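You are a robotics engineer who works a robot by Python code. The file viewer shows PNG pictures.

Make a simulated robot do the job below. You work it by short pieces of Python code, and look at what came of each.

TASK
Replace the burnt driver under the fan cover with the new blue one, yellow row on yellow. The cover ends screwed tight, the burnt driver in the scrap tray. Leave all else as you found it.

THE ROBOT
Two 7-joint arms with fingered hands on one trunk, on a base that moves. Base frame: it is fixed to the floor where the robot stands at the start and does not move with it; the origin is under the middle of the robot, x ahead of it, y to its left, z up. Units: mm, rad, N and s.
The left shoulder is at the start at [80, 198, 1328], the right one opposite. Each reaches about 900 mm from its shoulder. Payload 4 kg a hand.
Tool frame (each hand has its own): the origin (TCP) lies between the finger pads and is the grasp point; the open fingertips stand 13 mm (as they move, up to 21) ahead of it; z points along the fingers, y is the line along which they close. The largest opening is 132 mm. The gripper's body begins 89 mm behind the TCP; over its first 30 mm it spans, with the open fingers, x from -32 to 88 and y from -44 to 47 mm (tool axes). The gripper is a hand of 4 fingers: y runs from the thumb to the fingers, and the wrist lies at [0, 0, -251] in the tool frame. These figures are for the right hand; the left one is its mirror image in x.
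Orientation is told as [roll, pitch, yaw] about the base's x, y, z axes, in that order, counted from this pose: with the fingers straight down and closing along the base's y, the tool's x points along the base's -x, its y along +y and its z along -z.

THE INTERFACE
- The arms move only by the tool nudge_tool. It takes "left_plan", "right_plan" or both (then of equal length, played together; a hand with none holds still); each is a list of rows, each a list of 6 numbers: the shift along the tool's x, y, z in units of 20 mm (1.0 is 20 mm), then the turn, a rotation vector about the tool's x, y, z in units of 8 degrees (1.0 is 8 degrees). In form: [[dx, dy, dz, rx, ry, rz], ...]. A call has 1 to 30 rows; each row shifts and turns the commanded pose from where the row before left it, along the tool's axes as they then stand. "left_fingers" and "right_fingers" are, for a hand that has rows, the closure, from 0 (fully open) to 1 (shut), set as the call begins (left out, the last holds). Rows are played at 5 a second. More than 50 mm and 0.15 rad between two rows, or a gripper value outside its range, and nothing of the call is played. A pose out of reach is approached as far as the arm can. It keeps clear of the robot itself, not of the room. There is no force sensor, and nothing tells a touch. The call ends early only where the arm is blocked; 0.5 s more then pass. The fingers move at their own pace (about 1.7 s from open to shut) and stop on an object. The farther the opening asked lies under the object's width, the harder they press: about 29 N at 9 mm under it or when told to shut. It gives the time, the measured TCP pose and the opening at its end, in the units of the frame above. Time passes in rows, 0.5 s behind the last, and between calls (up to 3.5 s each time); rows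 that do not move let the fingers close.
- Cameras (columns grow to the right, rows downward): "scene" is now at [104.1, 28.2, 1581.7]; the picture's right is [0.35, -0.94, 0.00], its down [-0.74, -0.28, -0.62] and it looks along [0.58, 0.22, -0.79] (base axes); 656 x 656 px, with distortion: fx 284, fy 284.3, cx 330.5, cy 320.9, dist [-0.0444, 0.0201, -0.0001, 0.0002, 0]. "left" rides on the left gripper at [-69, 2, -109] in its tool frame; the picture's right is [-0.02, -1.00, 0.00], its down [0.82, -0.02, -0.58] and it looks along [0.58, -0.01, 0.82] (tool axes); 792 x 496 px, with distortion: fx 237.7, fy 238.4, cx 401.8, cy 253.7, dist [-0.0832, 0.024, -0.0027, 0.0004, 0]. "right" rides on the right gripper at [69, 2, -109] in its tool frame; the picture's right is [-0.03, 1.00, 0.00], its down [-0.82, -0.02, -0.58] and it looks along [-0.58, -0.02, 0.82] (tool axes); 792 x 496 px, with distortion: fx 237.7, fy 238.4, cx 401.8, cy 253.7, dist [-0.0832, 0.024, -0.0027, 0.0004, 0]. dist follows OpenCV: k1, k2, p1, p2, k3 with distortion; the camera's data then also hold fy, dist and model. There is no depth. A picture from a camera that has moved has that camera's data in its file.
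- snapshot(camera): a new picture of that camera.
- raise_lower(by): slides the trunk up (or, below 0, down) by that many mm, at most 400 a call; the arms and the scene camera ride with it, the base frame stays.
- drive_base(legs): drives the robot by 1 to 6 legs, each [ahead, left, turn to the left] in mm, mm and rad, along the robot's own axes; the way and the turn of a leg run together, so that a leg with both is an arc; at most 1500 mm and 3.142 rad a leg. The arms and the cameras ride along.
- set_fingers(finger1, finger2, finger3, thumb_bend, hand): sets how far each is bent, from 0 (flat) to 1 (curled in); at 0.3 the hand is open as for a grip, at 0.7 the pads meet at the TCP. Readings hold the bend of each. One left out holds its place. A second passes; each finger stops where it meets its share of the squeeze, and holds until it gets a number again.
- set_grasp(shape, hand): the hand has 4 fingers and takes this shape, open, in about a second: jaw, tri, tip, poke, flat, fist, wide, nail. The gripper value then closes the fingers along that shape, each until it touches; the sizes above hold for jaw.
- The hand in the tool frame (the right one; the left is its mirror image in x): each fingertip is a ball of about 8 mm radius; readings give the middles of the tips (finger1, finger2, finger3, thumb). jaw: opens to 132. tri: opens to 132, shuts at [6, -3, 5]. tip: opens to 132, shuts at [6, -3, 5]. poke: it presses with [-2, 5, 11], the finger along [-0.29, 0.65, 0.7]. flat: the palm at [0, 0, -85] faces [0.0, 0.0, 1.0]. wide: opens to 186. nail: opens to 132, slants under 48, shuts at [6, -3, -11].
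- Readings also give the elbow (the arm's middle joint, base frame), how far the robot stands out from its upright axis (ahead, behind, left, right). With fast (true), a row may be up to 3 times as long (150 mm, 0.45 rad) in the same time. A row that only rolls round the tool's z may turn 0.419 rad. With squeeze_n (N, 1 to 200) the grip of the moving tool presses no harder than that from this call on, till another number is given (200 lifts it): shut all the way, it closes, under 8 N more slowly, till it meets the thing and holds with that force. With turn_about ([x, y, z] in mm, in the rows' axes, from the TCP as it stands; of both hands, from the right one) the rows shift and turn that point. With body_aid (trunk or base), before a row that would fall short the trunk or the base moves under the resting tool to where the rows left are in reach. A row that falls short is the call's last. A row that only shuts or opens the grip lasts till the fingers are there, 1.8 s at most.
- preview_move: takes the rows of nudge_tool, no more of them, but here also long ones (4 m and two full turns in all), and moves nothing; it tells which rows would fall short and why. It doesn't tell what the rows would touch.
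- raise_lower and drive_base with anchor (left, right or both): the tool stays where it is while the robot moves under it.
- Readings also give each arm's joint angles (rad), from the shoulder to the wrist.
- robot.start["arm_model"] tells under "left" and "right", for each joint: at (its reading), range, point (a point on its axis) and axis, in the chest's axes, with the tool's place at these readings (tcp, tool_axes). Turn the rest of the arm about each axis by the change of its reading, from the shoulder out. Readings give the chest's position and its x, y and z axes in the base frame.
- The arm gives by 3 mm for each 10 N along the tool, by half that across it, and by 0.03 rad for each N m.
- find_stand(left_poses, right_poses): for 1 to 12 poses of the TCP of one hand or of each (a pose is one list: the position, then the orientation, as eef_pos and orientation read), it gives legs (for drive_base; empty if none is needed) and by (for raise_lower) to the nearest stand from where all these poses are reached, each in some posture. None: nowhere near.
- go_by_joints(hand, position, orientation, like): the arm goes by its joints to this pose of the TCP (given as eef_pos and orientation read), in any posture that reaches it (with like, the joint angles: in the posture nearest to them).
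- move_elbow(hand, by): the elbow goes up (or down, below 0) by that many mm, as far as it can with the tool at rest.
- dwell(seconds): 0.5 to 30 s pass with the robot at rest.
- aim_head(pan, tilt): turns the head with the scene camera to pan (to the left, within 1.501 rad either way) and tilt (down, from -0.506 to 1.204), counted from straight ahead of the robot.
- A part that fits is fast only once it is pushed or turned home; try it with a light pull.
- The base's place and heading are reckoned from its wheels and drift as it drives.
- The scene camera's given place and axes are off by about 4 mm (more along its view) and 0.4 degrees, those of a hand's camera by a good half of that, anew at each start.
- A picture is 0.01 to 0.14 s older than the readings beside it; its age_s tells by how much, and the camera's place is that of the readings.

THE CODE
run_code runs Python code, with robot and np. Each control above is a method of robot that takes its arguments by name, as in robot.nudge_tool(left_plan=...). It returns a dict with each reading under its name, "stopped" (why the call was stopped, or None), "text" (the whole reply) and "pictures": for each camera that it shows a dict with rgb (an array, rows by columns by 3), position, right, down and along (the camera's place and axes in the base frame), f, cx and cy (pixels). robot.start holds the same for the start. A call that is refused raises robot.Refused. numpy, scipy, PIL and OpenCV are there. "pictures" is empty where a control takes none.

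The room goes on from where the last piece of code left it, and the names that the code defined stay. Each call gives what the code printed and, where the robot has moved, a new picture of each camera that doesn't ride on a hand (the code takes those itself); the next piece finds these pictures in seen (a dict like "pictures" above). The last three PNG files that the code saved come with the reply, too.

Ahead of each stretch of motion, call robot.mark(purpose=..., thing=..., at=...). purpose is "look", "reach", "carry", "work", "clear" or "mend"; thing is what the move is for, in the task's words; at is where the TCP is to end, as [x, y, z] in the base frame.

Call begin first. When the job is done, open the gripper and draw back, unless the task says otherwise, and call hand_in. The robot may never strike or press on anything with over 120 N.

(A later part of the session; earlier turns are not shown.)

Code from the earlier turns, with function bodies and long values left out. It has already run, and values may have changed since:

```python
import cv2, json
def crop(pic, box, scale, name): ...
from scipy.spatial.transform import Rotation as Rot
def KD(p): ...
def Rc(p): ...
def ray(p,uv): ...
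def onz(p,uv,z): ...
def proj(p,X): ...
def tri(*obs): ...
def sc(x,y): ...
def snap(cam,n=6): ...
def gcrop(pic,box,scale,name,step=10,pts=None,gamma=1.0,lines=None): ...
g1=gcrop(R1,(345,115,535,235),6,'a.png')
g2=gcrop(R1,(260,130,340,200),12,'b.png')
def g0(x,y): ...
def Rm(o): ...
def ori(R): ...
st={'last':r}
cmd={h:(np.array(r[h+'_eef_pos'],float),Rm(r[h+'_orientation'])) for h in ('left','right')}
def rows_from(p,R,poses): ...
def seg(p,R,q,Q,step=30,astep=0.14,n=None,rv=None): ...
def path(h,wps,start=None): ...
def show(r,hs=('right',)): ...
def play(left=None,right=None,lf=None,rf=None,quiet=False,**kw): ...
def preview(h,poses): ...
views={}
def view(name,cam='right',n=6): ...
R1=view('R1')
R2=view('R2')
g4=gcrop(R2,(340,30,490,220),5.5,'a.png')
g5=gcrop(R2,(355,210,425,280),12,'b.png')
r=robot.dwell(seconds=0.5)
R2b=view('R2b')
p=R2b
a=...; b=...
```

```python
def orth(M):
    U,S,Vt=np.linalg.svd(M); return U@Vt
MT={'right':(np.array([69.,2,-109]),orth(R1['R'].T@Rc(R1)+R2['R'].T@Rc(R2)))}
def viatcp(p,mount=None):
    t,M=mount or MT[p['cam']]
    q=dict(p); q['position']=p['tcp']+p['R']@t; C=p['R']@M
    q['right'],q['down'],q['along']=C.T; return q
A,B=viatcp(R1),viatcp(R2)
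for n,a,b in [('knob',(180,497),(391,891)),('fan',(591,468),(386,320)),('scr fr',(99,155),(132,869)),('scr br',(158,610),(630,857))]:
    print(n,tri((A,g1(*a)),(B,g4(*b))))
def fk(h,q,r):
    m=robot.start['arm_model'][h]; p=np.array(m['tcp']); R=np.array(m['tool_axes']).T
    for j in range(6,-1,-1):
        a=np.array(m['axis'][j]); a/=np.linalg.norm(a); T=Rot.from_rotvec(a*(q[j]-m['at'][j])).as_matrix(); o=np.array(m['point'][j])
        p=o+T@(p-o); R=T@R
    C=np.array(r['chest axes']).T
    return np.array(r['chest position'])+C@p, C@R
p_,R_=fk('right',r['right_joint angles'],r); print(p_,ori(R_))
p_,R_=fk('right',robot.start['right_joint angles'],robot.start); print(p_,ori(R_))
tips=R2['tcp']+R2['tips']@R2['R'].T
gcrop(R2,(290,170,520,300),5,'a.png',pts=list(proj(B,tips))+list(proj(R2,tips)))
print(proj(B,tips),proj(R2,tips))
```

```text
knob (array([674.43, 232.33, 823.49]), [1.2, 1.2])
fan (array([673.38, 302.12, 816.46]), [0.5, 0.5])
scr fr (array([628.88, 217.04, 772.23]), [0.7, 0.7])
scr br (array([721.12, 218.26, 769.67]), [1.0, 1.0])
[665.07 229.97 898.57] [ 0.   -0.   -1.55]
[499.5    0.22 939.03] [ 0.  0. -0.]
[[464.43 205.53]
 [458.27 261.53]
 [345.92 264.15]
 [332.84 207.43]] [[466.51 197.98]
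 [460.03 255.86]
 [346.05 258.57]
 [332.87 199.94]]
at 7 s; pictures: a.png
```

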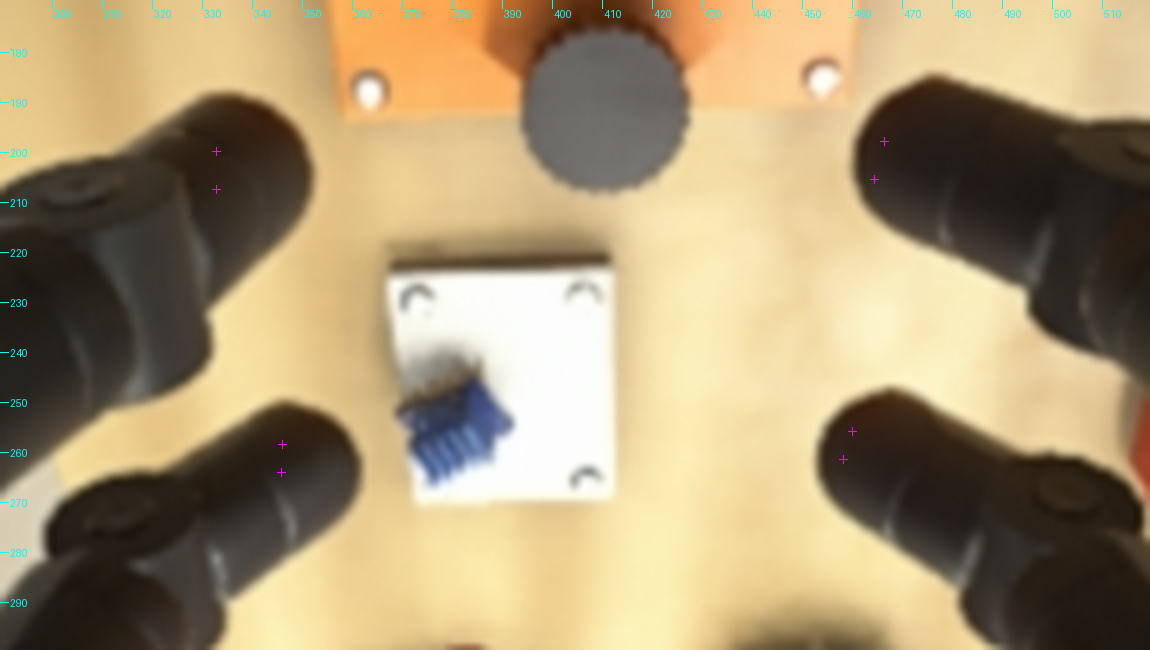

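```python
from scipy.optimize import least_squares
from scipy.ndimage import map_coordinates, gaussian_filter
def camray(p,uvs):
    K,D=KD(p); x=cv2.undistortPointsIter(np.array(uvs,float).reshape(-1,1,2),K,D,None,None,(3,100,1e-9))[:,0]
    d=np.c_[x,np.ones(len(x))]; return d/np.linalg.norm(d,axis=1)[:,None]
def camproj(p,c):
    K,D=KD(p); return cv2.projectPoints(np.atleast_2d(c).astype(float),np.zeros(3),np.zeros(3),K,D)[0][:,0]
def edgepts(p,c,r0,a0,a1,dr=5,sign=1,ch=None,n=25):
    G=p['rgb'].astype(float); G=G.mean(2) if ch is None else G@np.array(ch,float)
    out=[]
    for a in np.radians(np.linspace(a0,a1,n)):
        rr=np.arange(r0-dr,r0+dr,0.1); u=c[0]+rr*np.cos(a); v=c[1]+rr*np.sin(a)
        pr=map_coordinates(G,[v,u],order=3,prefilter=True) if False else map_coordinates(G,[v,u],order=1)
        gr=np.gradient(gaussian_filter(pr,5))*sign; i=np.argmax(gr)
        lo,hi=max(i-15,0),min(i+16,len(gr)); w=np.clip(gr[lo:hi]-gr[i]*.4,0,None); k=(w*np.arange(lo,hi)).sum()/max(w.sum(),1e-9)
        rk=r0-dr+k*.1; out.append((c[0]+rk*np.cos(a),c[1]+rk*np.sin(a)))
    return np.array(out)
E2=[edgepts(R2,(476,201),16,120,280),edgepts(R2,(467,261),14,125,285),edgepts(R2,(348,263.5),14,-105,50),edgepts(R2,(336.5,204),16,-105,45)]
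gcrop(R2,(290,170,520,300),5,'a.png',pts=np.vstack(E2))
def cone(p,e):
    d=camray(p,e); x=np.linalg.lstsq(d,np.ones(len(d)),rcond=None)[0]; c=1/np.linalg.norm(x); return x*c,np.sqrt(1-c*c)
t,M=MT['right']
for e,tp in zip(E2,R2['tips']):
    d,s_=cone(R2,e); print(camproj(R2,d),8/s_,np.linalg.norm(tp-t),t+M@d*8/s_)
gcrop(R1,(210,170,610,300),3,'b.png')
```

```text
[[476.49 201.52]] 126.68137034440447 128.42094844689476 [21.14 38.46  2.48]
[[467.16 261.59]] 140.99840957879175 146.97295669612149 [-14.06  37.58  -0.76]
[[347.76 263.95]] 141.94370270489142 147.84278812305996 [-14.8  -31.63   0.52]
[[335.94 204.69]] 125.80592260484318 129.48579072624148 [ 21.44 -32.29   2.3 ]
at 7 s; pictures: a.png, b.png
```

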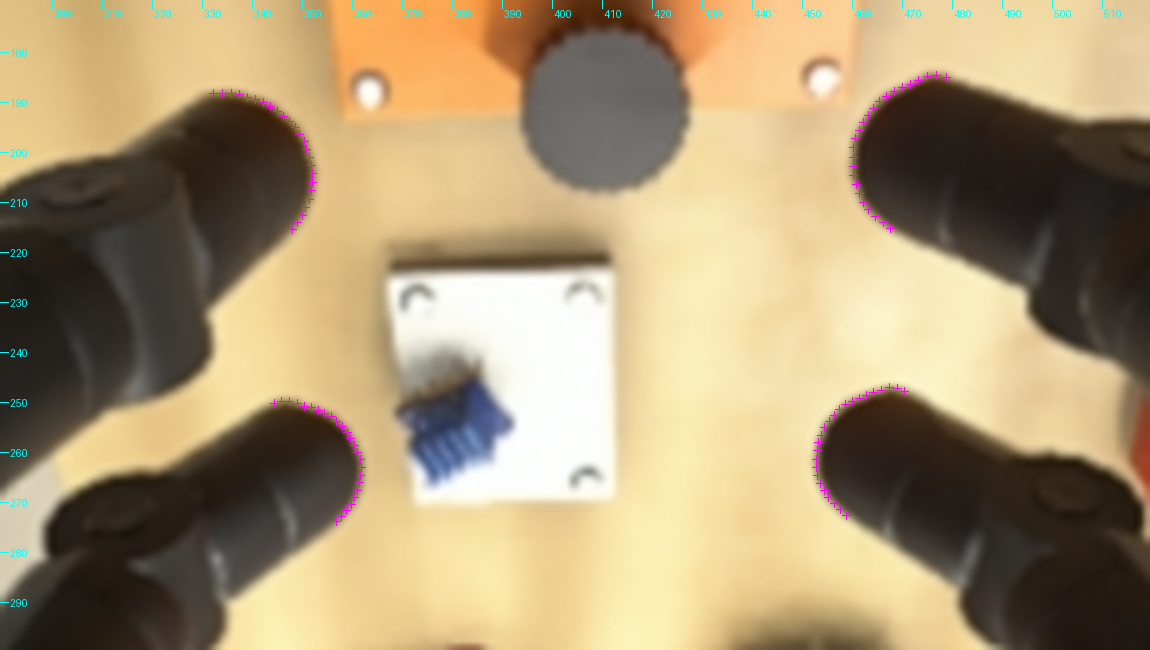

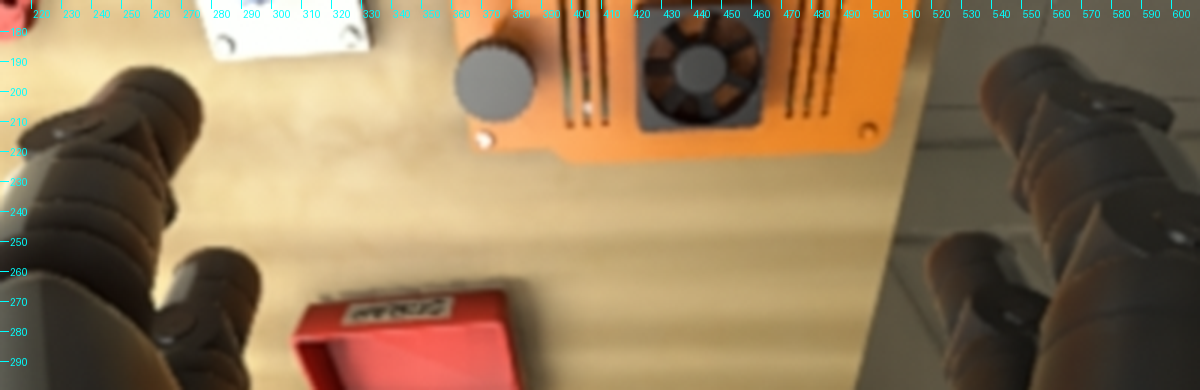

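```python
E1=[edgepts(R1,(554.5,201),17,160,310,dr=4),edgepts(R1,(533,262),15,160,310,dr=4),edgepts(R1,(282,266.5),14.5,-140,20),edgepts(R1,(259,208.5),17,-140,25)]
gcrop(R1,(210,170,610,300),3,'b.png',pts=np.vstack(E1))
def nomtips(w,z=5): 
    y=w/2+8; return np.array([[18,y,z],[-18,y,z],[-18,-y,z],[18,-y,z]],float)
tipobs=[(R1,E1,nomtips(132)),(R2,E2,nomtips(52.6,4.8))]
NOM={'right':MT['right']}
obs={}  # name -> {view:uv}
def add(n,v,uv): obs.setdefault(n,{})[v]=tuple(uv)
for n,a,b in [('knob',(180,497),(391,891)),('fan',(591,468),(386,320)),('scr fr',(99,155),(132,869)),('scr br',(158,610),(630,857)),
   ('s1f',(313,323),(219,702)),('s1b',(330,585),(551,691)),('s3f',(392,317),(212,602)),('s3b',(401,582),(558,594))]:
    add(n,'R1',g1(*a)); add(n,'R2',g4(*b))
for n,a,b in [('pad fl',(775,152),(148,181)),('pad bl',(882,683),(694,168)),('pad br',(262,722),(696,718)),('pad fr',(98,216),(218,738))]:
    add(n,'R1',g2(*a)); add(n,'R2',g5(*b))
def bundle(names=None,verbose=True,sp=0.8,sr=0.003):
    names=[n for n in (names or obs) if len(obs[n])>=2]
    vs=sorted({v for n in names for v in obs[n]}); cams=sorted({views[v]['cam'] for v in vs})
    X0=np.array([tri(*[(viatcp(views[v]),uv) for v,uv in obs[n].items()])[0] for n in names])
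    nc=6*len(cams)
    def unpack(x):
        m={c:(NOM[c][0]+x[6*i:6*i+3],Rot.from_rotvec(x[6*i+3:6*i+6]).as_matrix()@NOM[c][1]) for i,c in enumerate(cams)}
        P={}
        for i,v in enumerate(vs):
            d=x[nc+1+6*i:nc+7+6*i]; p=dict(views[v]); p['tcp']=p['tcp']+d[:3]; p['R']=Rot.from_rotvec(d[3:]).as_matrix()@p['R']; P[v]=viatcp(p,m[p['cam']])
        return m,x[nc],P,X0+x[nc+1+6*len(vs):].reshape(-1,3)
    def res(x):
        m,dr,P,X=unpack(x); out=[[dr/0.5]]
        for i in range(len(cams)): out+=[x[6*i:6*i+3]/2.5,x[6*i+3:6*i+6]/0.005]
        for i in range(len(vs)): d=x[nc+1+6*i:nc+7+6*i]; out+=[d[:3]/sp,d[3:]/sr]
        for p,D,T in tipd:
            if p['cam'] not in m: continue
            t,M=m[p['cam']]
            for d,tp in zip(D,T):
                c=M.T@(tp-t); out.append((np.linalg.norm(np.cross(d,c),axis=1)-8-dr)/0.8)
        for v in vs:
            ii=[i for i,n in enumerate(names) if v in obs[n]]
            out.append(((proj(P[v],X[ii])-np.array([obs[names[i]][v] for i in ii]))/0.4).ravel())
        return np.concatenate(out)
    tipd=[(p,[camray(p,e) for e in E],T) for p,E,T in tipobs]
    s=least_squares(res,np.zeros(nc+1+6*len(vs)+3*len(names)),x_scale='jac',loss='soft_l1',f_scale=2)
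    m,dr,P,X=unpack(s.x)
    if verbose:
        print('cost',s.cost,'ball',8+dr)
        for i,c in enumerate(cams): print(c,'mount',m[c][0],np.round(s.x[6*i+3:6*i+6],4).tolist())
        for i,v in enumerate(vs): d=s.x[nc+1+6*i:nc+7+6*i]; print(v,d[:3],np.round(d[3:],4).tolist())
        for n,x in zip(names,X): print(n,x,{v:round(float(np.linalg.norm(proj(P[v],x)[0]-uv)),1) for v,uv in obs[n].items()})
    MT.update(m); return P,dict(zip(names,X))
PV,PT=bundle()
```

```text
cost 14.400327927176711 ball 7.834896812388862
right mount [  64.3    -0.94 -103.95] [0.0021, 0.0048, -0.001]
R1 [-0.16  0.47  0.09] [0.0011, 0.0006, 0.0001]
R2 [ 0.16 -0.47 -0.09] [-0.0009, -0.0006, -0.0001]
knob [671.51 232.35 832.56] {'R1': 0.2, 'R2': 0.2}
fan [670.09 297.07 827.85] {'R1': 0.0, 'R2': 0.0}
scr fr [629.01 217.75 783.23] {'R1': 0.3, 'R2': 0.2}
scr br [714.74 219.32 781.99] {'R1': 0.2, 'R2': 0.1}
s1f [648.67 253.91 820.07] {'R1': 0.0, 'R2': 0.0}
s1b [692.98 255.11 819.47] {'R1': 0.0, 'R2': 0.0}
s3f [648.33 266.18 819.06] {'R1': 0.1, 'R2': 0.1}
s3b [692.92 267.18 819.25] {'R1': 0.1, 'R2': 0.1}
pad fl [628.98 179.66 785.2 ] {'R1': 0.1, 'R2': 0.1}
pad bl [675.74 180.28 784.43] {'R1': 0.1, 'R2': 0.1}
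pad br [677.47 118.58 782.76] {'R1': 0.0, 'R2': 0.0}
pad fr [630.76 119.75 786.97] {'R1': 0.1, 'R2': 0.1}
at 7 s; pictures: b.png
```

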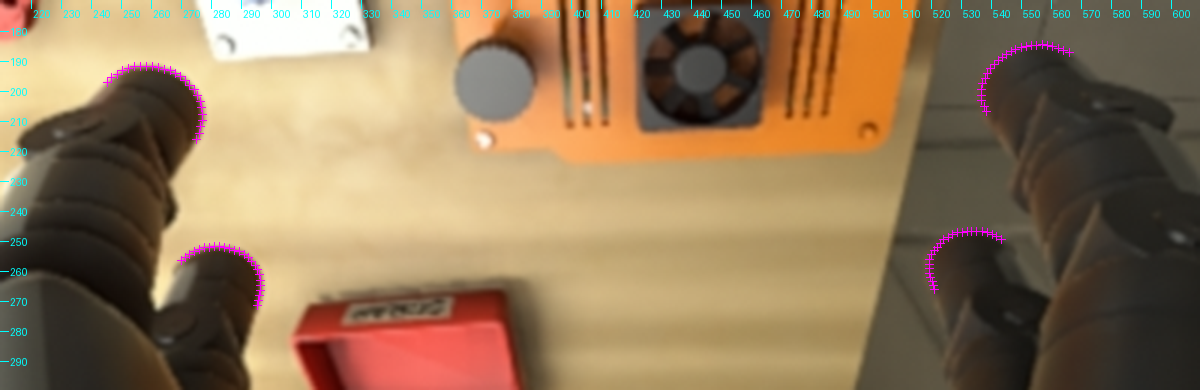

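```python
B=PV['R2'];A=PV['R1']
print('fan',[onz(B,g4(*uv),828) for uv in [(200,310),(569,310),(386,88),(386,520)]])
e=edgepts(R2,g4(391,891),16.7,-20,200,dr=3,n=40); X=np.array([onz(B,uv,832.5) for uv in e])
def circ(X):
    s=least_squares(lambda x:np.linalg.norm(X[:,:2]-x[:2],axis=1)-x[2],[*X[:,:2].mean(0),10],loss='soft_l1',f_scale=.3); return s.x
print('knob',circ(X))
print('cover',[onz(A,g1(*uv),819.4) for uv in [(300,227),(700,202),(1000,195),(1042,250),(968,590),(920,632),(330,658),(988,250),(927,592)]])
print('base',[onz(A,g1(*uv),781) for uv in [(66,118),(1060,68),(130,628)]])
print(robot.start['text'][-900:])
```

```text
fan [array([649.39, 298.15, 828.  ]), array([690.45, 298.1 , 828.  ]), array([669.79, 317.68, 828.  ]), array([670.37, 276.7 , 828.  ])]
knob [671.44 231.71  12.65]
cover [array([634.61, 252.47, 819.4 ]), array([632.32, 312.1 , 819.4 ]), array([631.69, 357.31, 819.4 ]), array([639.66, 365.58, 819.4 ]), array([696.37, 365.95, 819.4 ]), array([704.33, 359.02, 819.4 ]), array([707.05, 254.62, 819.4 ]), array([639.63, 357.14, 819.4 ]), array([696.62, 358.73, 819.4 ])]
base [array([623.42, 212.19, 781.  ]), array([618.79, 379.82, 781.  ]), array([719.24, 212.84, 781.  ])]
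1]
left_grip_width: 131.9
left_shape: jaw
left_bend: [0.3, 0.3, 0.3, 0.3]
left_fingertips: [[-18.1, 74.8, 5.1], [17.7, 74.4, 4.3], [18.1, -73.8, 5.0], [-17.6, -74.0, 5.0]]
left_joint angles: [0.621, -0.71, 1.548, 1.122, 1.033, -2.564, 1.983]
left_elbow: [110.7, 222.4, 1114.6]
right_eef_pos: [501.7, 0.8, 938.8]
right_orientation: [-0.001, 0.001, 0.0]
right_grip_width: 132.0
right_shape: jaw
right_bend: [0.3, 0.3, 0.3, 0.3]
right_fingertips: [[17.5, 74.0, 4.3], [-17.8, 74.2, 5.6], [-18.3, -73.1, 5.2], [18.3, -73.6, 5.0]]
right_joint angles: [-0.44, 0.162, 0.693, 1.204, 1.847, 2.861, 0.717]
right_elbow: [239.7, -119.8, 1079.2]
trunk travel left (down, up): [-737.0, 103.0]
robot x, y, heading: [1.5, 1.6, 0.001]
stands out: [563.0, 275.0, 477.0, 287.0]
chest position: [2.6, 1.4, 1327.7]
chest axes: [[1.0, 0.0, -0.0018], [0.0, 1.0, -0.0009], [0.0018, 0.0009, 1.0]]
head pan, tilt: [0.36, 0.901]
at 7 s; pictures: none, as the robot has not moved
```

```python
robot.mark(purpose="reach",thing="fan cover screw",at=[671,232,836])
r=robot.set_grasp(shape='tip',hand='right'); st['last']=r; show(r)
R3=view('R3'); gcrop(R3,(0,0,792,496),1.5,'a.png',50)
print(R3['R'].T@(R3['position']-R3['tcp']))
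```

```text
t 7.6 stopped None
right [667.4, 231.5, 897.9] [0.001, -0.003, -1.548] w 127.1 bend [0.3, 0.3, 0.3, 0.32] 
 tips [[17.9, 73.5, 5.4], [-18.5, 72.8, 5.6], [-18.4, -72.4, 5.7], [18.0, -72.7, 6.2]] 
 q [-0.37, 0.278, 0.33, 1.379, 2.054, 2.625, 2.402] elbow [390.8, 127.2, 1057.7] 
 cmd [668. 231. 897.] [0.0, 0.0, -1.55]
[  64.96    1.4  -109.39]
at 8 s; pictures: scene, a.png
```

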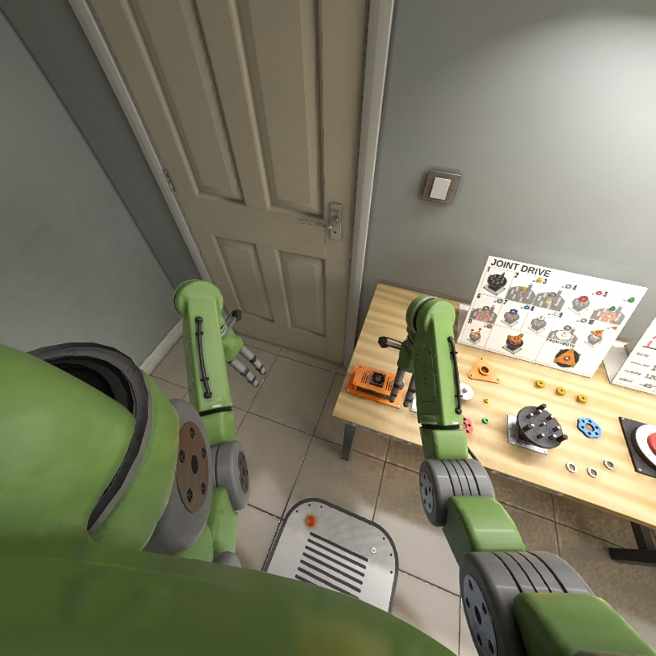

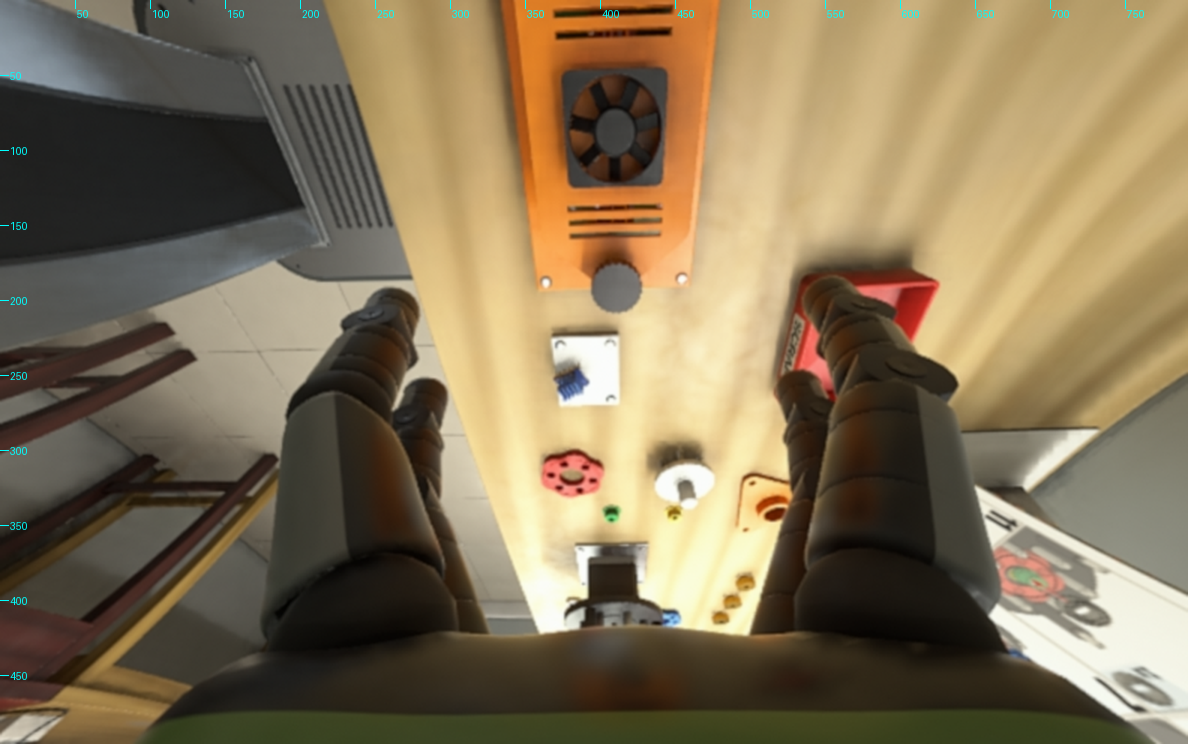

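```python
KN=np.array([671.4,232,833.])
def at(pt,yaw,off=(18,0,5),rp=(0,0)):
    R=Rm([rp[0],rp[1],yaw]); return np.array(pt,float)-R@np.array(off,float),R
q,Q=at([671.4,232,862],-2.1)
P=path('right',[(q,Q,dict(n=6))])
r=play(right=P,rf=0.7)
R4=view('R4'); gcrop(R4,(0,0,792,496),1.5,'a.png',50)
print(R4['R'].T@(R4['position']-R4['tcp']))
```

```text
t 9.3 stopped None
right [661.7, 215.1, 867.2] [0.0, -0.001, -2.102] w 44.4 bend [0.57, 0.57, 0.57, 0.55] 
 tips [[18.1, 29.1, 6.4], [-18.2, 30.5, 6.2], [-18.3, -29.6, 6.4], [18.2, -32.6, 5.1]] 
 q [-0.344, 0.305, 0.168, 1.484, 2.114, 2.557, 2.985] elbow [380.8, 112.9, 1035.9] 
 cmd [662.31 216.46 867.  ] [0.0, 0.0, -2.1]
[  66.92    2.95 -110.67]
at 9 s; pictures: scene, a.png
```

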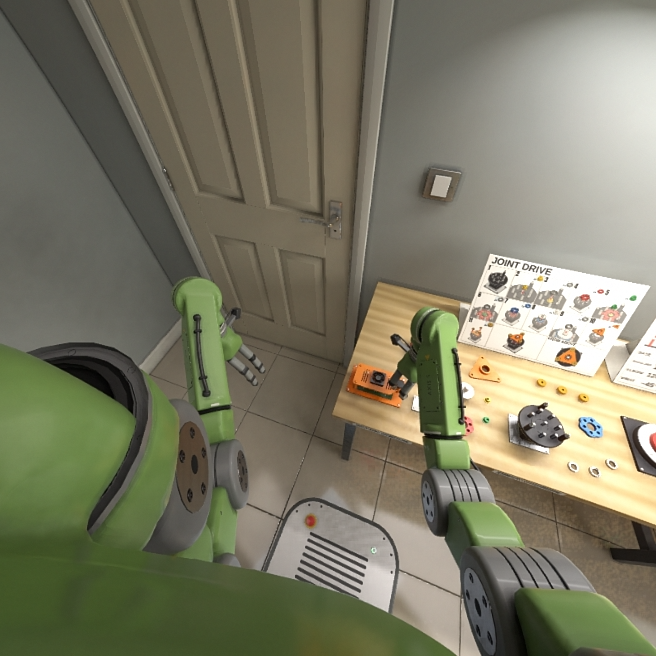

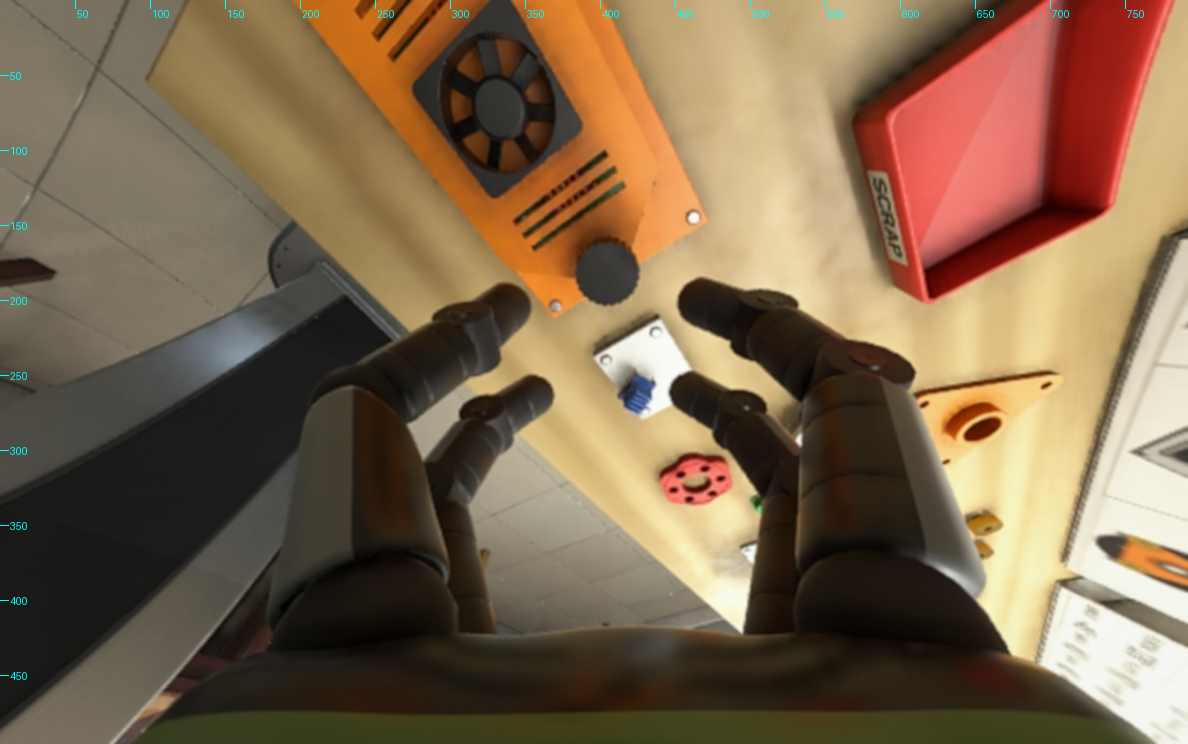

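```python
R4=view('R4')
print(R4['position'],R4['R'].T@(R4['position']-R4['tcp']))
g6=gcrop(R4,(270,0,490,230),5,'a.png')
g7=gcrop(R4,(320,150,480,290),7,'b.png',gamma=0.7)
```

```text
[698.2 271.4 977.8] [  66.92    2.95 -110.67]
at 9 s; pictures: a.png, b.png
```

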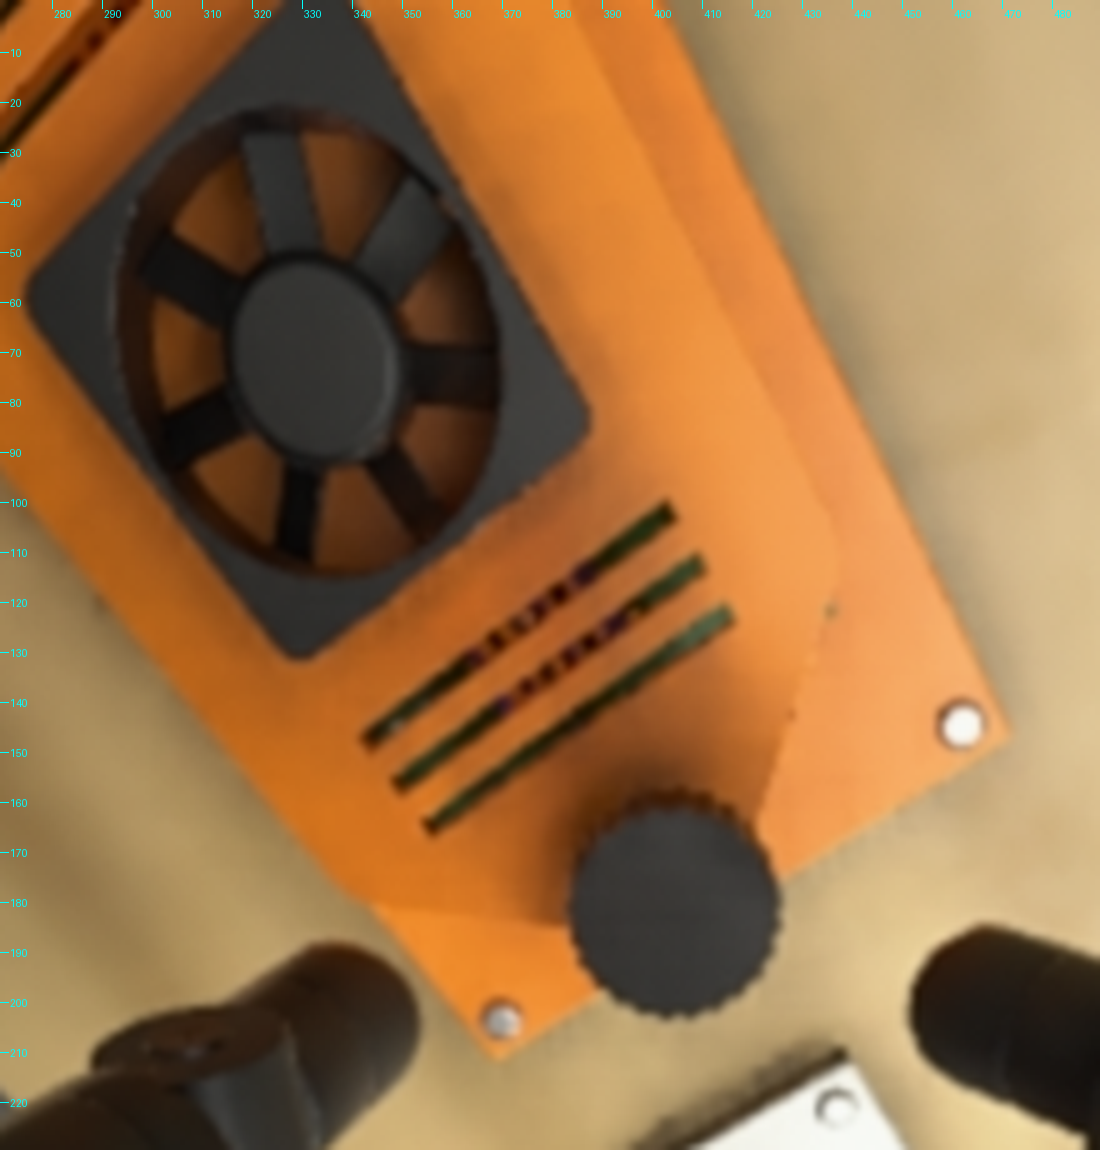

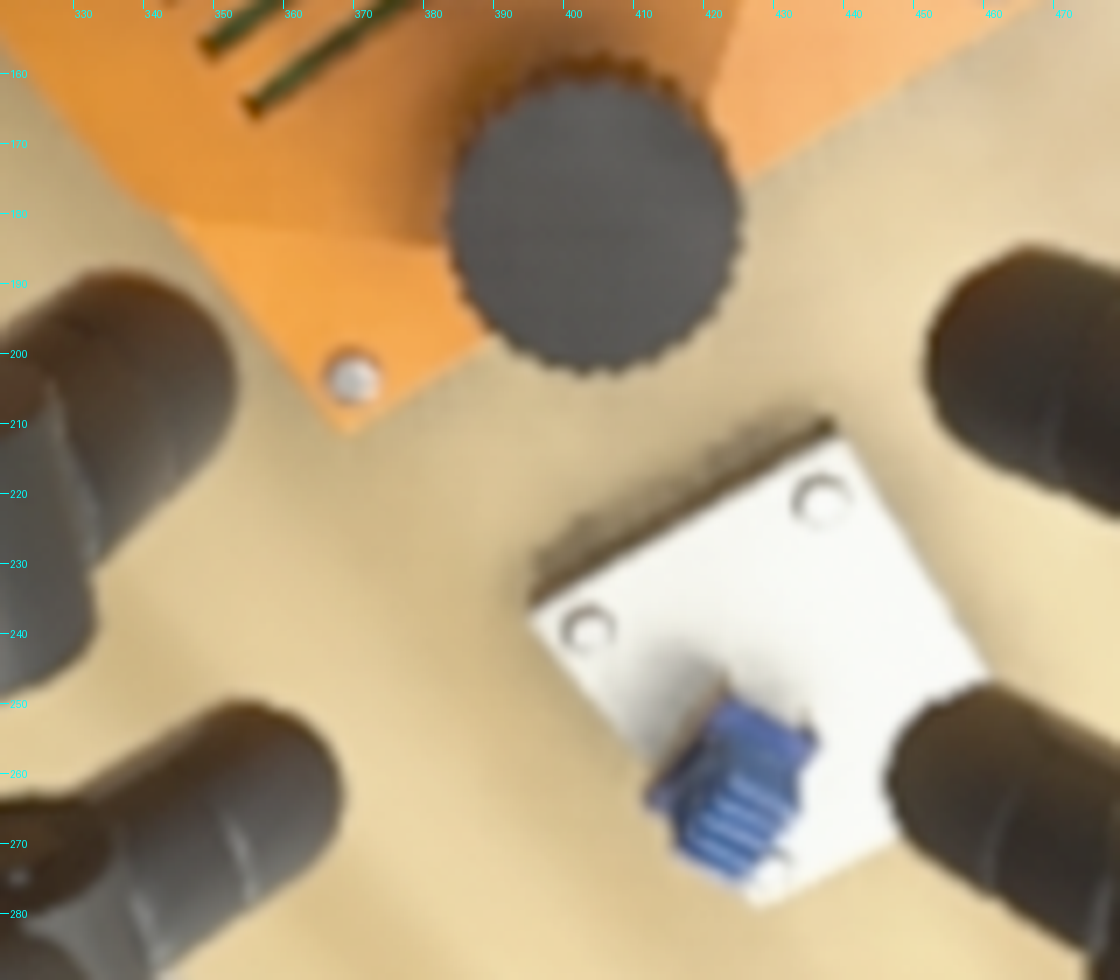

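```python
for n,b in [('knob',(675,911)),('fan',(315,362)),('scr fr',(502,1020)),('scr br',(961,725)),('s1f',(425,831)),('s1b',(730,610)),('s3f',(364,746)),('s3b',(673,508))]:
    add(n,'R4',g6(*b))
for n,b in [('pad fl',(527,615)),('pad bl',(843,436))]: add(n,'R4',g7(*b))
for n,a,b,c in [('pad s fl',(716,236),(221,238),(588,630)),('pad s bl',(806,622),(621,231),(821,502))]:
    add(n,'R1',g2(*a)); add(n,'R2',g5(*b)); add(n,'R4',g7(*c))
PV,PT=bundle()
C=PV['R4']; kz=PT['knob'][2]
e=edgepts(R4,g6(675,911),21,-20,200,dr=3,n=60); X=np.array([onz(C,uv,kz) for uv in e]); print('knob',circ(X))
print('fan',[onz(C,g6(*uv),PT['fan'][2]) for uv in [(160,500),(470,225),(450,540),(150,148)]])
E4=[edgepts(R4,(467.5,201),16,120,280),edgepts(R4,(460,261),14,125,285),edgepts(R4,(354.5,263.5),14,-105,50),edgepts(R4,(337.5,204),16,-105,45)]
t,M=MT['right']
for e,tp in zip(E4,R4['tips']):
    d,s_=cone(R4,e); print(t+M@d*np.linalg.norm(tp-t),tp)
```

```text
cost 17.284086610391643 ball 7.834978278705589
right mount [  64.34   -1.   -103.93] [0.0017, 0.0045, -0.0012]
R1 [-0.17  0.29  0.05] [0.0012, 0.0007, -0.0002]
R2 [-0.12 -0.81 -0.15] [-0.0007, -0.0002, 0.0009]
R4 [0.29 0.45 0.11] [-0.0005, -0.0002, -0.0008]
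knob [671.23 232.26 833.17] {'R1': 0.2, 'R2': 0.1, 'R4': 0.0}
fan [669.62 296.72 829.32] {'R1': 0.1, 'R2': 0.1, 'R4': 0.1}
scr fr [628.88 217.81 784.15] {'R1': 0.3, 'R2': 0.1, 'R4': 0.1}
scr br [713.99 219.65 783.55] {'R1': 0.3, 'R2': 0.1, 'R4': 0.2}
s1f [648.41 253.84 821.15] {'R1': 0.1, 'R2': 0.1, 'R4': 0.1}
s1b [692.66 254.94 820.05] {'R1': 0.1, 'R2': 0.1, 'R4': 0.1}
s3f [648.06 265.86 820.01] {'R1': 0.1, 'R2': 0.2, 'R4': 0.3}
s3b [692.49 266.99 820.11] {'R1': 0.1, 'R2': 0.0, 'R4': 0.0}
pad fl [628.95 179.54 785.32] {'R1': 0.1, 'R2': 0.2, 'R4': 0.1}
pad bl [675.49 180.4  785.12] {'R1': 0.1, 'R2': 0.1, 'R4': 0.1}
pad br [677.26 118.82 783.39] {'R1': 0.0, 'R2': 0.0}
pad fr [630.68 119.98 787.6 ] {'R1': 0.1, 'R2': 0.1}
pad s fl [634.98 173.96 786.4 ] {'R1': 0.4, 'R2': 0.3, 'R4': 0.1}
pad s bl [669.23 174.55 786.04] {'R1': 0.2, 'R2': 0.1, 'R4': 0.2}
knob [670.79 231.72  12.56]
fan [array([648.42, 296.54, 829.32]), array([688.69, 297.04, 829.32]), array([671.45, 277.19, 829.32]), array([667.37, 317.31, 829.32])]
[18.03 30.14  6.08] [18.1 29.1  6.4]
[-18.66  30.59   5.83] [-18.2  30.5   6.2]
[-18.63 -30.46   5.93] [-18.3 -29.6   6.4]
[ 18.46 -33.79   4.86] [ 18.2 -32.6   5.1]
at 9 s; pictures: none, as the robot has not moved
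```

```python
r=robot.set_fingers(finger1=0.58,finger2=1.0,finger3=1.0,thumb_bend=0.58,hand='right'); st['last']=r; show(r)
R5=view('R5'); gcrop(R5,(150,50,650,450),2.2,'a.png',50)
```

```text
t 10.3 stopped None
right [661.9, 215.4, 867.4] [0.001, 0.0, -2.099] w 43.3 bend [0.57, 0.73, 0.73, 0.57] 
 tips [[18.5, 28.8, 4.4], [-18.4, 5.6, -1.7], [-18.2, -5.0, -2.0], [17.4, -29.4, 5.5]] 
 q [-0.344, 0.307, 0.169, 1.482, 2.112, 2.559, 2.981] elbow [380.8, 112.9, 1035.9] 
 cmd [662.31 216.46 867.  ] [0.0, 0.0, -2.1]
at 10 s; pictures: scene, a.png
```

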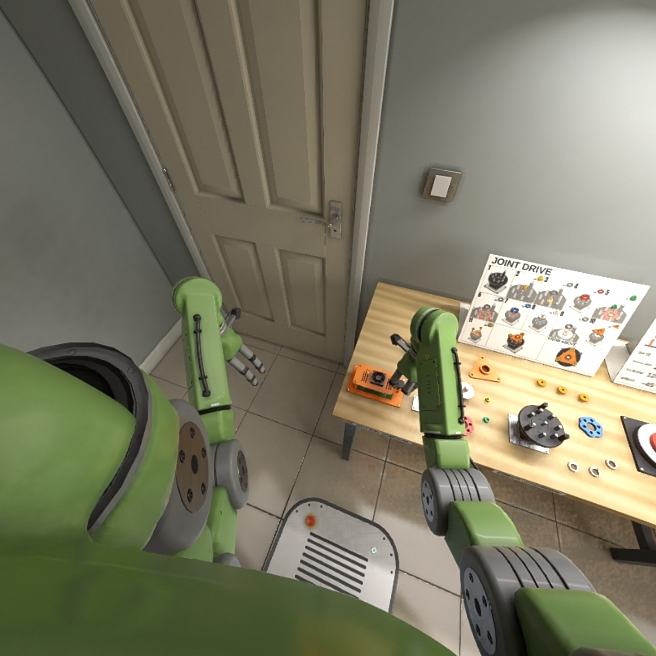

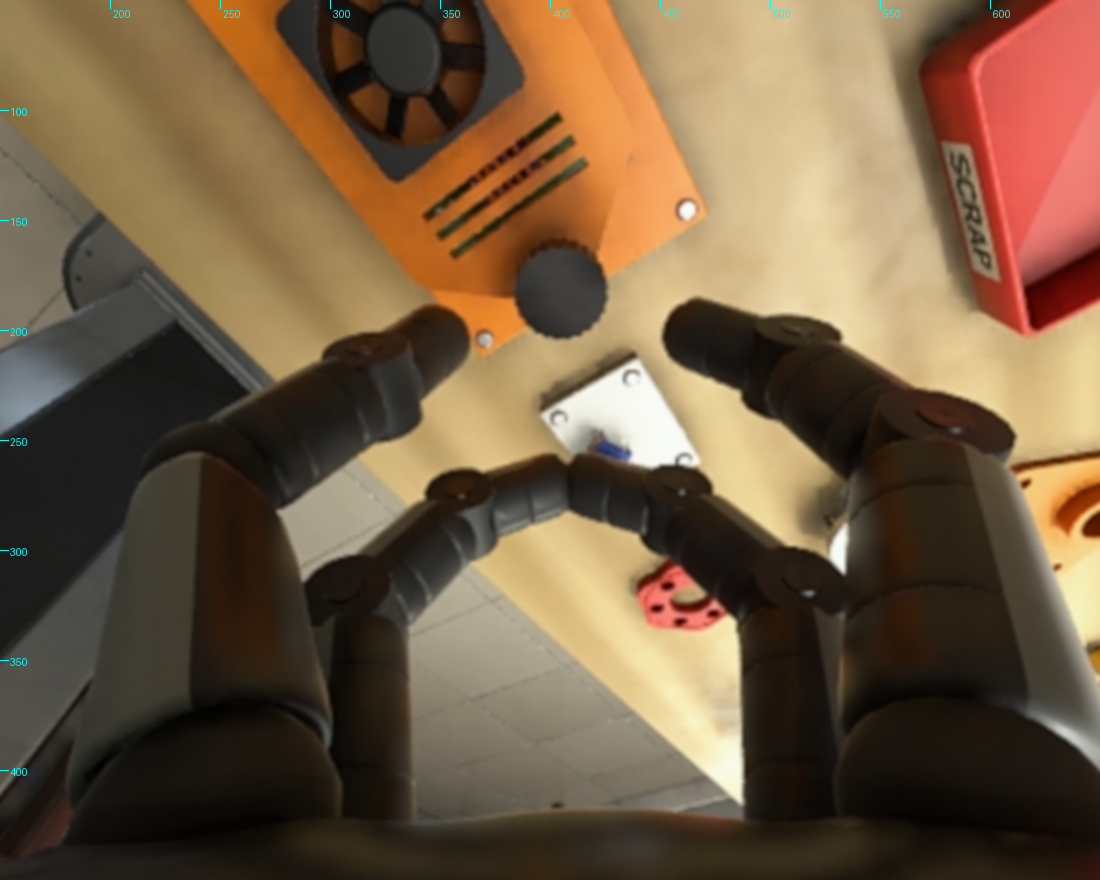

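```python
KN=np.array([671.0,232.2,830.])
q,Q=at(KN,-2.1)
robot.mark(purpose="reach",thing="fan cover screw",at=[float(x) for x in q])
r=play(right=path('right',[(q+[0,0,8],Q,dict(n=2)),(q,Q,dict(n=2))]))
R6=view('R6'); g8=gcrop(R6,(300,100,510,290),5,'a.png',gamma=0.8)
def incam(p,uv,z):
    # point on a tool-frame plane z
    t,M=MT[p['cam']]; d=M@camray(p,[uv])[0]; return t+d*(z-t[2])/d[2]
def fitcirc_tool(p,e,R):
    t,M=MT[p['cam']]; D=camray(p,e)@M.T
    def f(x):
        X=t+D*((x[2]-t[2])/D[:,2])[:,None]; return np.linalg.norm(X[:,:2]-x[:2],axis=1)-R
    return least_squares(f,[18,0,5],loss='soft_l1',f_scale=.3).x
c=proj(viatcp(R6),[671,232,833.2])[0]; print(c)
e=edgepts(R6,c,26,-20,200,dr=4,n=60); print(fitcirc_tool(R6,e,12.56))
```

```text
t 11.0 stopped None
right [660.8, 214.4, 853.7] [0.001, 0.0, -2.099] w 43.3 bend [0.57, 0.73, 0.73, 0.57] 
 tips [[18.5, 28.8, 4.4], [-18.4, 5.6, -1.7], [-18.2, -5.0, -2.0], [17.4, -29.4, 5.5]] 
 q [-0.344, 0.311, 0.14, 1.485, 2.149, 2.512, 3.018] elbow [377.7, 113.9, 1031.1] 
 cmd [661.91 216.66 835.  ] [0.0, 0.0, -2.1]
[405.59 187.73]
[19.34 -0.2  19.25]
at 11 s; pictures: scene, a.png
```

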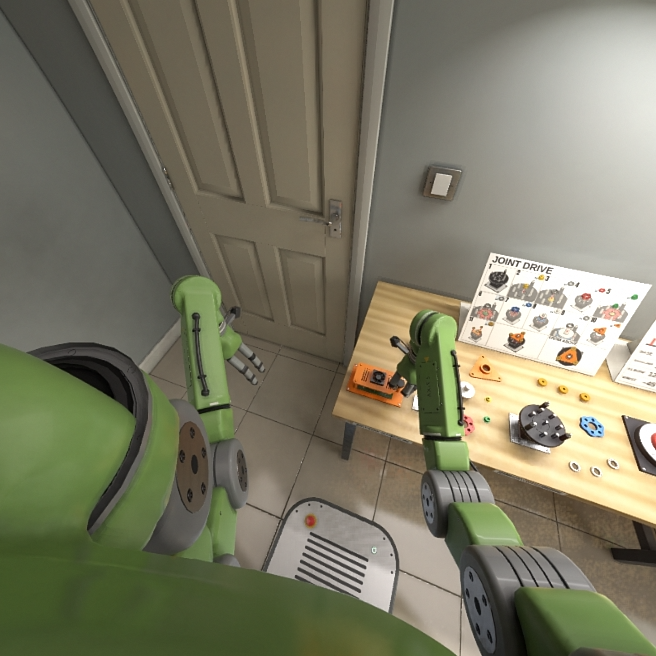

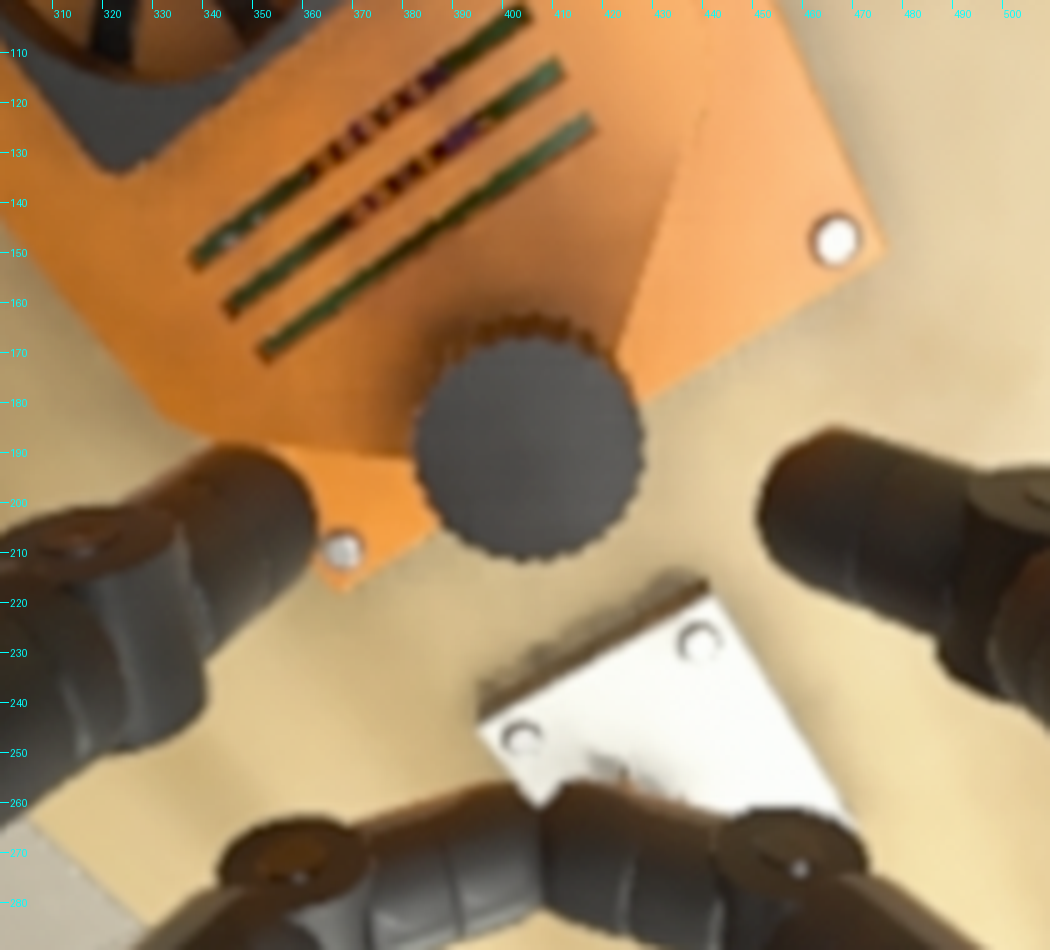

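```python
print(r['text']); print([k for k in r.keys()])
print(robot.preview_move(right_plan=[[0,0,0,0,0,0]])['text'])
```

```text
clock: 11.0
left_eef_pos: [506.3, 654.3, 944.2]
left_orientation: [0.001, 0.004, -0.005]
left_grip_width: 131.9
left_shape: jaw
left_bend: [0.3, 0.3, 0.3, 0.3]
left_fingertips: [[-18.1, 74.8, 5.1], [17.7, 74.4, 4.3], [18.1, -73.8, 5.0], [-17.6, -74.0, 5.0]]
left_joint angles: [0.621, -0.7, 1.534, 1.136, 1.058, -2.592, 2.007]
left_elbow: [260.7, 479.7, 1110.7]
right_eef_pos: [660.8, 214.4, 853.7]
right_orientation: [0.001, 0.0, -2.099]
right_grip_width: 43.3
right_shape: fingers
right_bend: [0.57, 0.73, 0.73, 0.57]
right_fingertips: [[18.5, 28.8, 4.4], [-18.4, 5.6, -1.7], [-18.2, -5.0, -2.0], [17.4, -29.4, 5.5]]
right_joint angles: [-0.344, 0.311, 0.14, 1.485, 2.149, 2.512, 3.018]
right_elbow: [377.7, 113.9, 1031.1]
right hand out of reach, approached as far as the arm can: row 2 (row 2: joint 7 at its end (1 is at the shoulder); short by 9.0 mm and 0.0 rad)
right joints allow a turn about the tool's z of: [0.0, -5.934]
trunk travel left (down, up): [-739.0, 101.0]
robot x, y, heading: [152.9, 263.0, -0.003]
stands out: [581.0, 275.0, 477.0, 283.0]
chest position: [152.9, 262.0, 1326.6]
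chest axes: [[1.0, -0.003, -0.0019], [0.003, 1.0, -0.0008], [0.0019, 0.0008, 1.0]]
head pan, tilt: [0.36, 0.901]
['stopped', 'text', 'clock', 'left_eef_pos', 'left_orientation', 'left_grip_width', 'left_shape', 'left_bend', 'left_fingertips', 'left_joint angles', 'left_elbow', 'right_eef_pos', 'right_orientation', 'right_grip_width', 'right_shape', 'right_bend', 'right_fingertips', 'right_joint angles', 'right_elbow', 'right hand out of reach, approached as far as the arm can', "right joints allow a turn about the tool's z of", 'trunk travel left (down, up)', 'robot x, y, heading', 'stands out', 'chest position', 'chest axes', 'head pan, tilt', 'pictures']
every row is in reach
right fingertips at the last pose, as now bent (base frame): [[695.0, 216.0, 849.0], [656.0, 197.0, 856.0], [647.0, 202.0, 856.0], [645.0, 246.0, 849.0]]
at 11 s; pictures: scene
```

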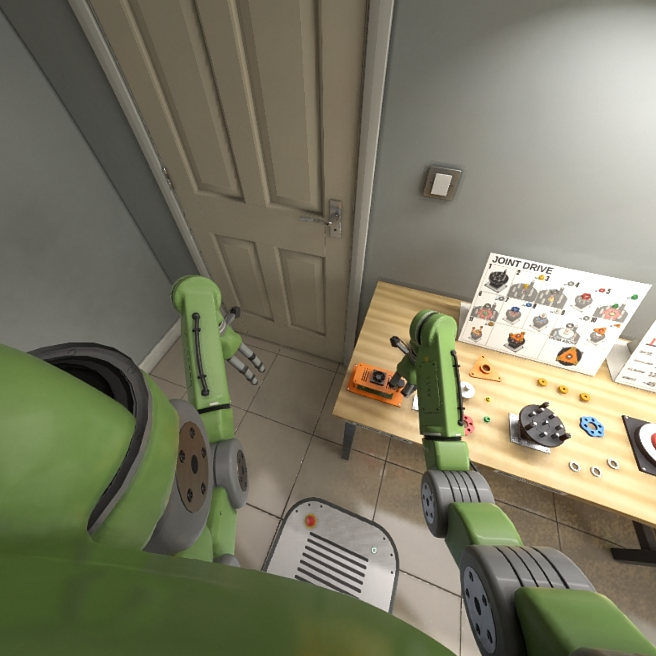

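```python
def resync(h):
    l=st['last']; cmd[h]=(np.array(l[h+'_eef_pos'],float),Rm(l[h+'_orientation']))
def play(left=None,right=None,lf=None,rf=None,quiet=False,**kw):
    P={'left':left,'right':right}; P={k:list(v) for k,v in P.items() if v}
    n=max(len(v) for v in P.values())
    for k in P: P[k]+= [P[k][-1]]*(n-len(P[k]))
    for i in range(0,n,30):
        a=dict(kw)
        for k in P:
            a[k+'_plan']=[[float(x) for x in row] for row in rows_from(*cmd[k],P[k][i:i+30])]
        if i==0:
            if lf is not None: a['left_fingers']=lf
            if rf is not None: a['right_fingers']=rf
        r=robot.nudge_tool(**a); st['last']=r
        for k in P: cmd[k]=P[k][i:i+30][-1]
        extra={k:v for k,v in r.items() if k not in robot.start and 'allow a turn' not in k}
        if extra: print('NOTE',extra)
        if r['stopped'] or any('out of reach' in k for k in extra):
            print('STOPPED',r['stopped'])
            for k in P: resync(k)
            break
    if not quiet: show(r,tuple(P))
    return r
resync('right')
KN=np.array([670.6,231.5,830.5])
q,Q=at(KN,-1.93)
P=path('right',[(q+[0,0,8],Q,dict(n=2)),(q,Q,dict(n=2))])
print(preview('right',P))
r=play(right=P)
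R7=view('R7'); g8=gcrop(R7,(300,100,510,290),5,'a.png',gamma=0.8)
c=proj(viatcp(R7),[671,232,833.2])[0]; print(c)
e=edgepts(R7,c,26,20,160,dr=4,n=60); print(fitcirc_tool(R7,e,12.56))
```

```text
every row is in reach
right fingertips at the last pose, as now bent (base frame): [[698.0, 222.0, 831.0], [662.0, 197.0, 838.0], [653.0, 201.0, 838.0], [643.0, 243.0, 831.0]]
t 12.3 stopped None
right [663.9, 216.1, 836.3] [0.0, 0.002, -1.932] w 43.4 bend [0.57, 0.73, 0.73, 0.57] 
 tips [[18.5, 28.8, 4.4], [-18.4, 5.6, -1.7], [-18.2, -5.0, -2.0], [17.4, -29.4, 5.5]] 
 q [-0.342, 0.321, 0.106, 1.452, 2.231, 2.398, 2.932] elbow [377.2, 117.7, 1030.9] 
 cmd [664.27 214.65 835.5 ] [0.0, 0.0, -1.93]
[408.46 206.  ]
[16.5   0.78  2.96]
at 12 s; pictures: scene, a.png
```

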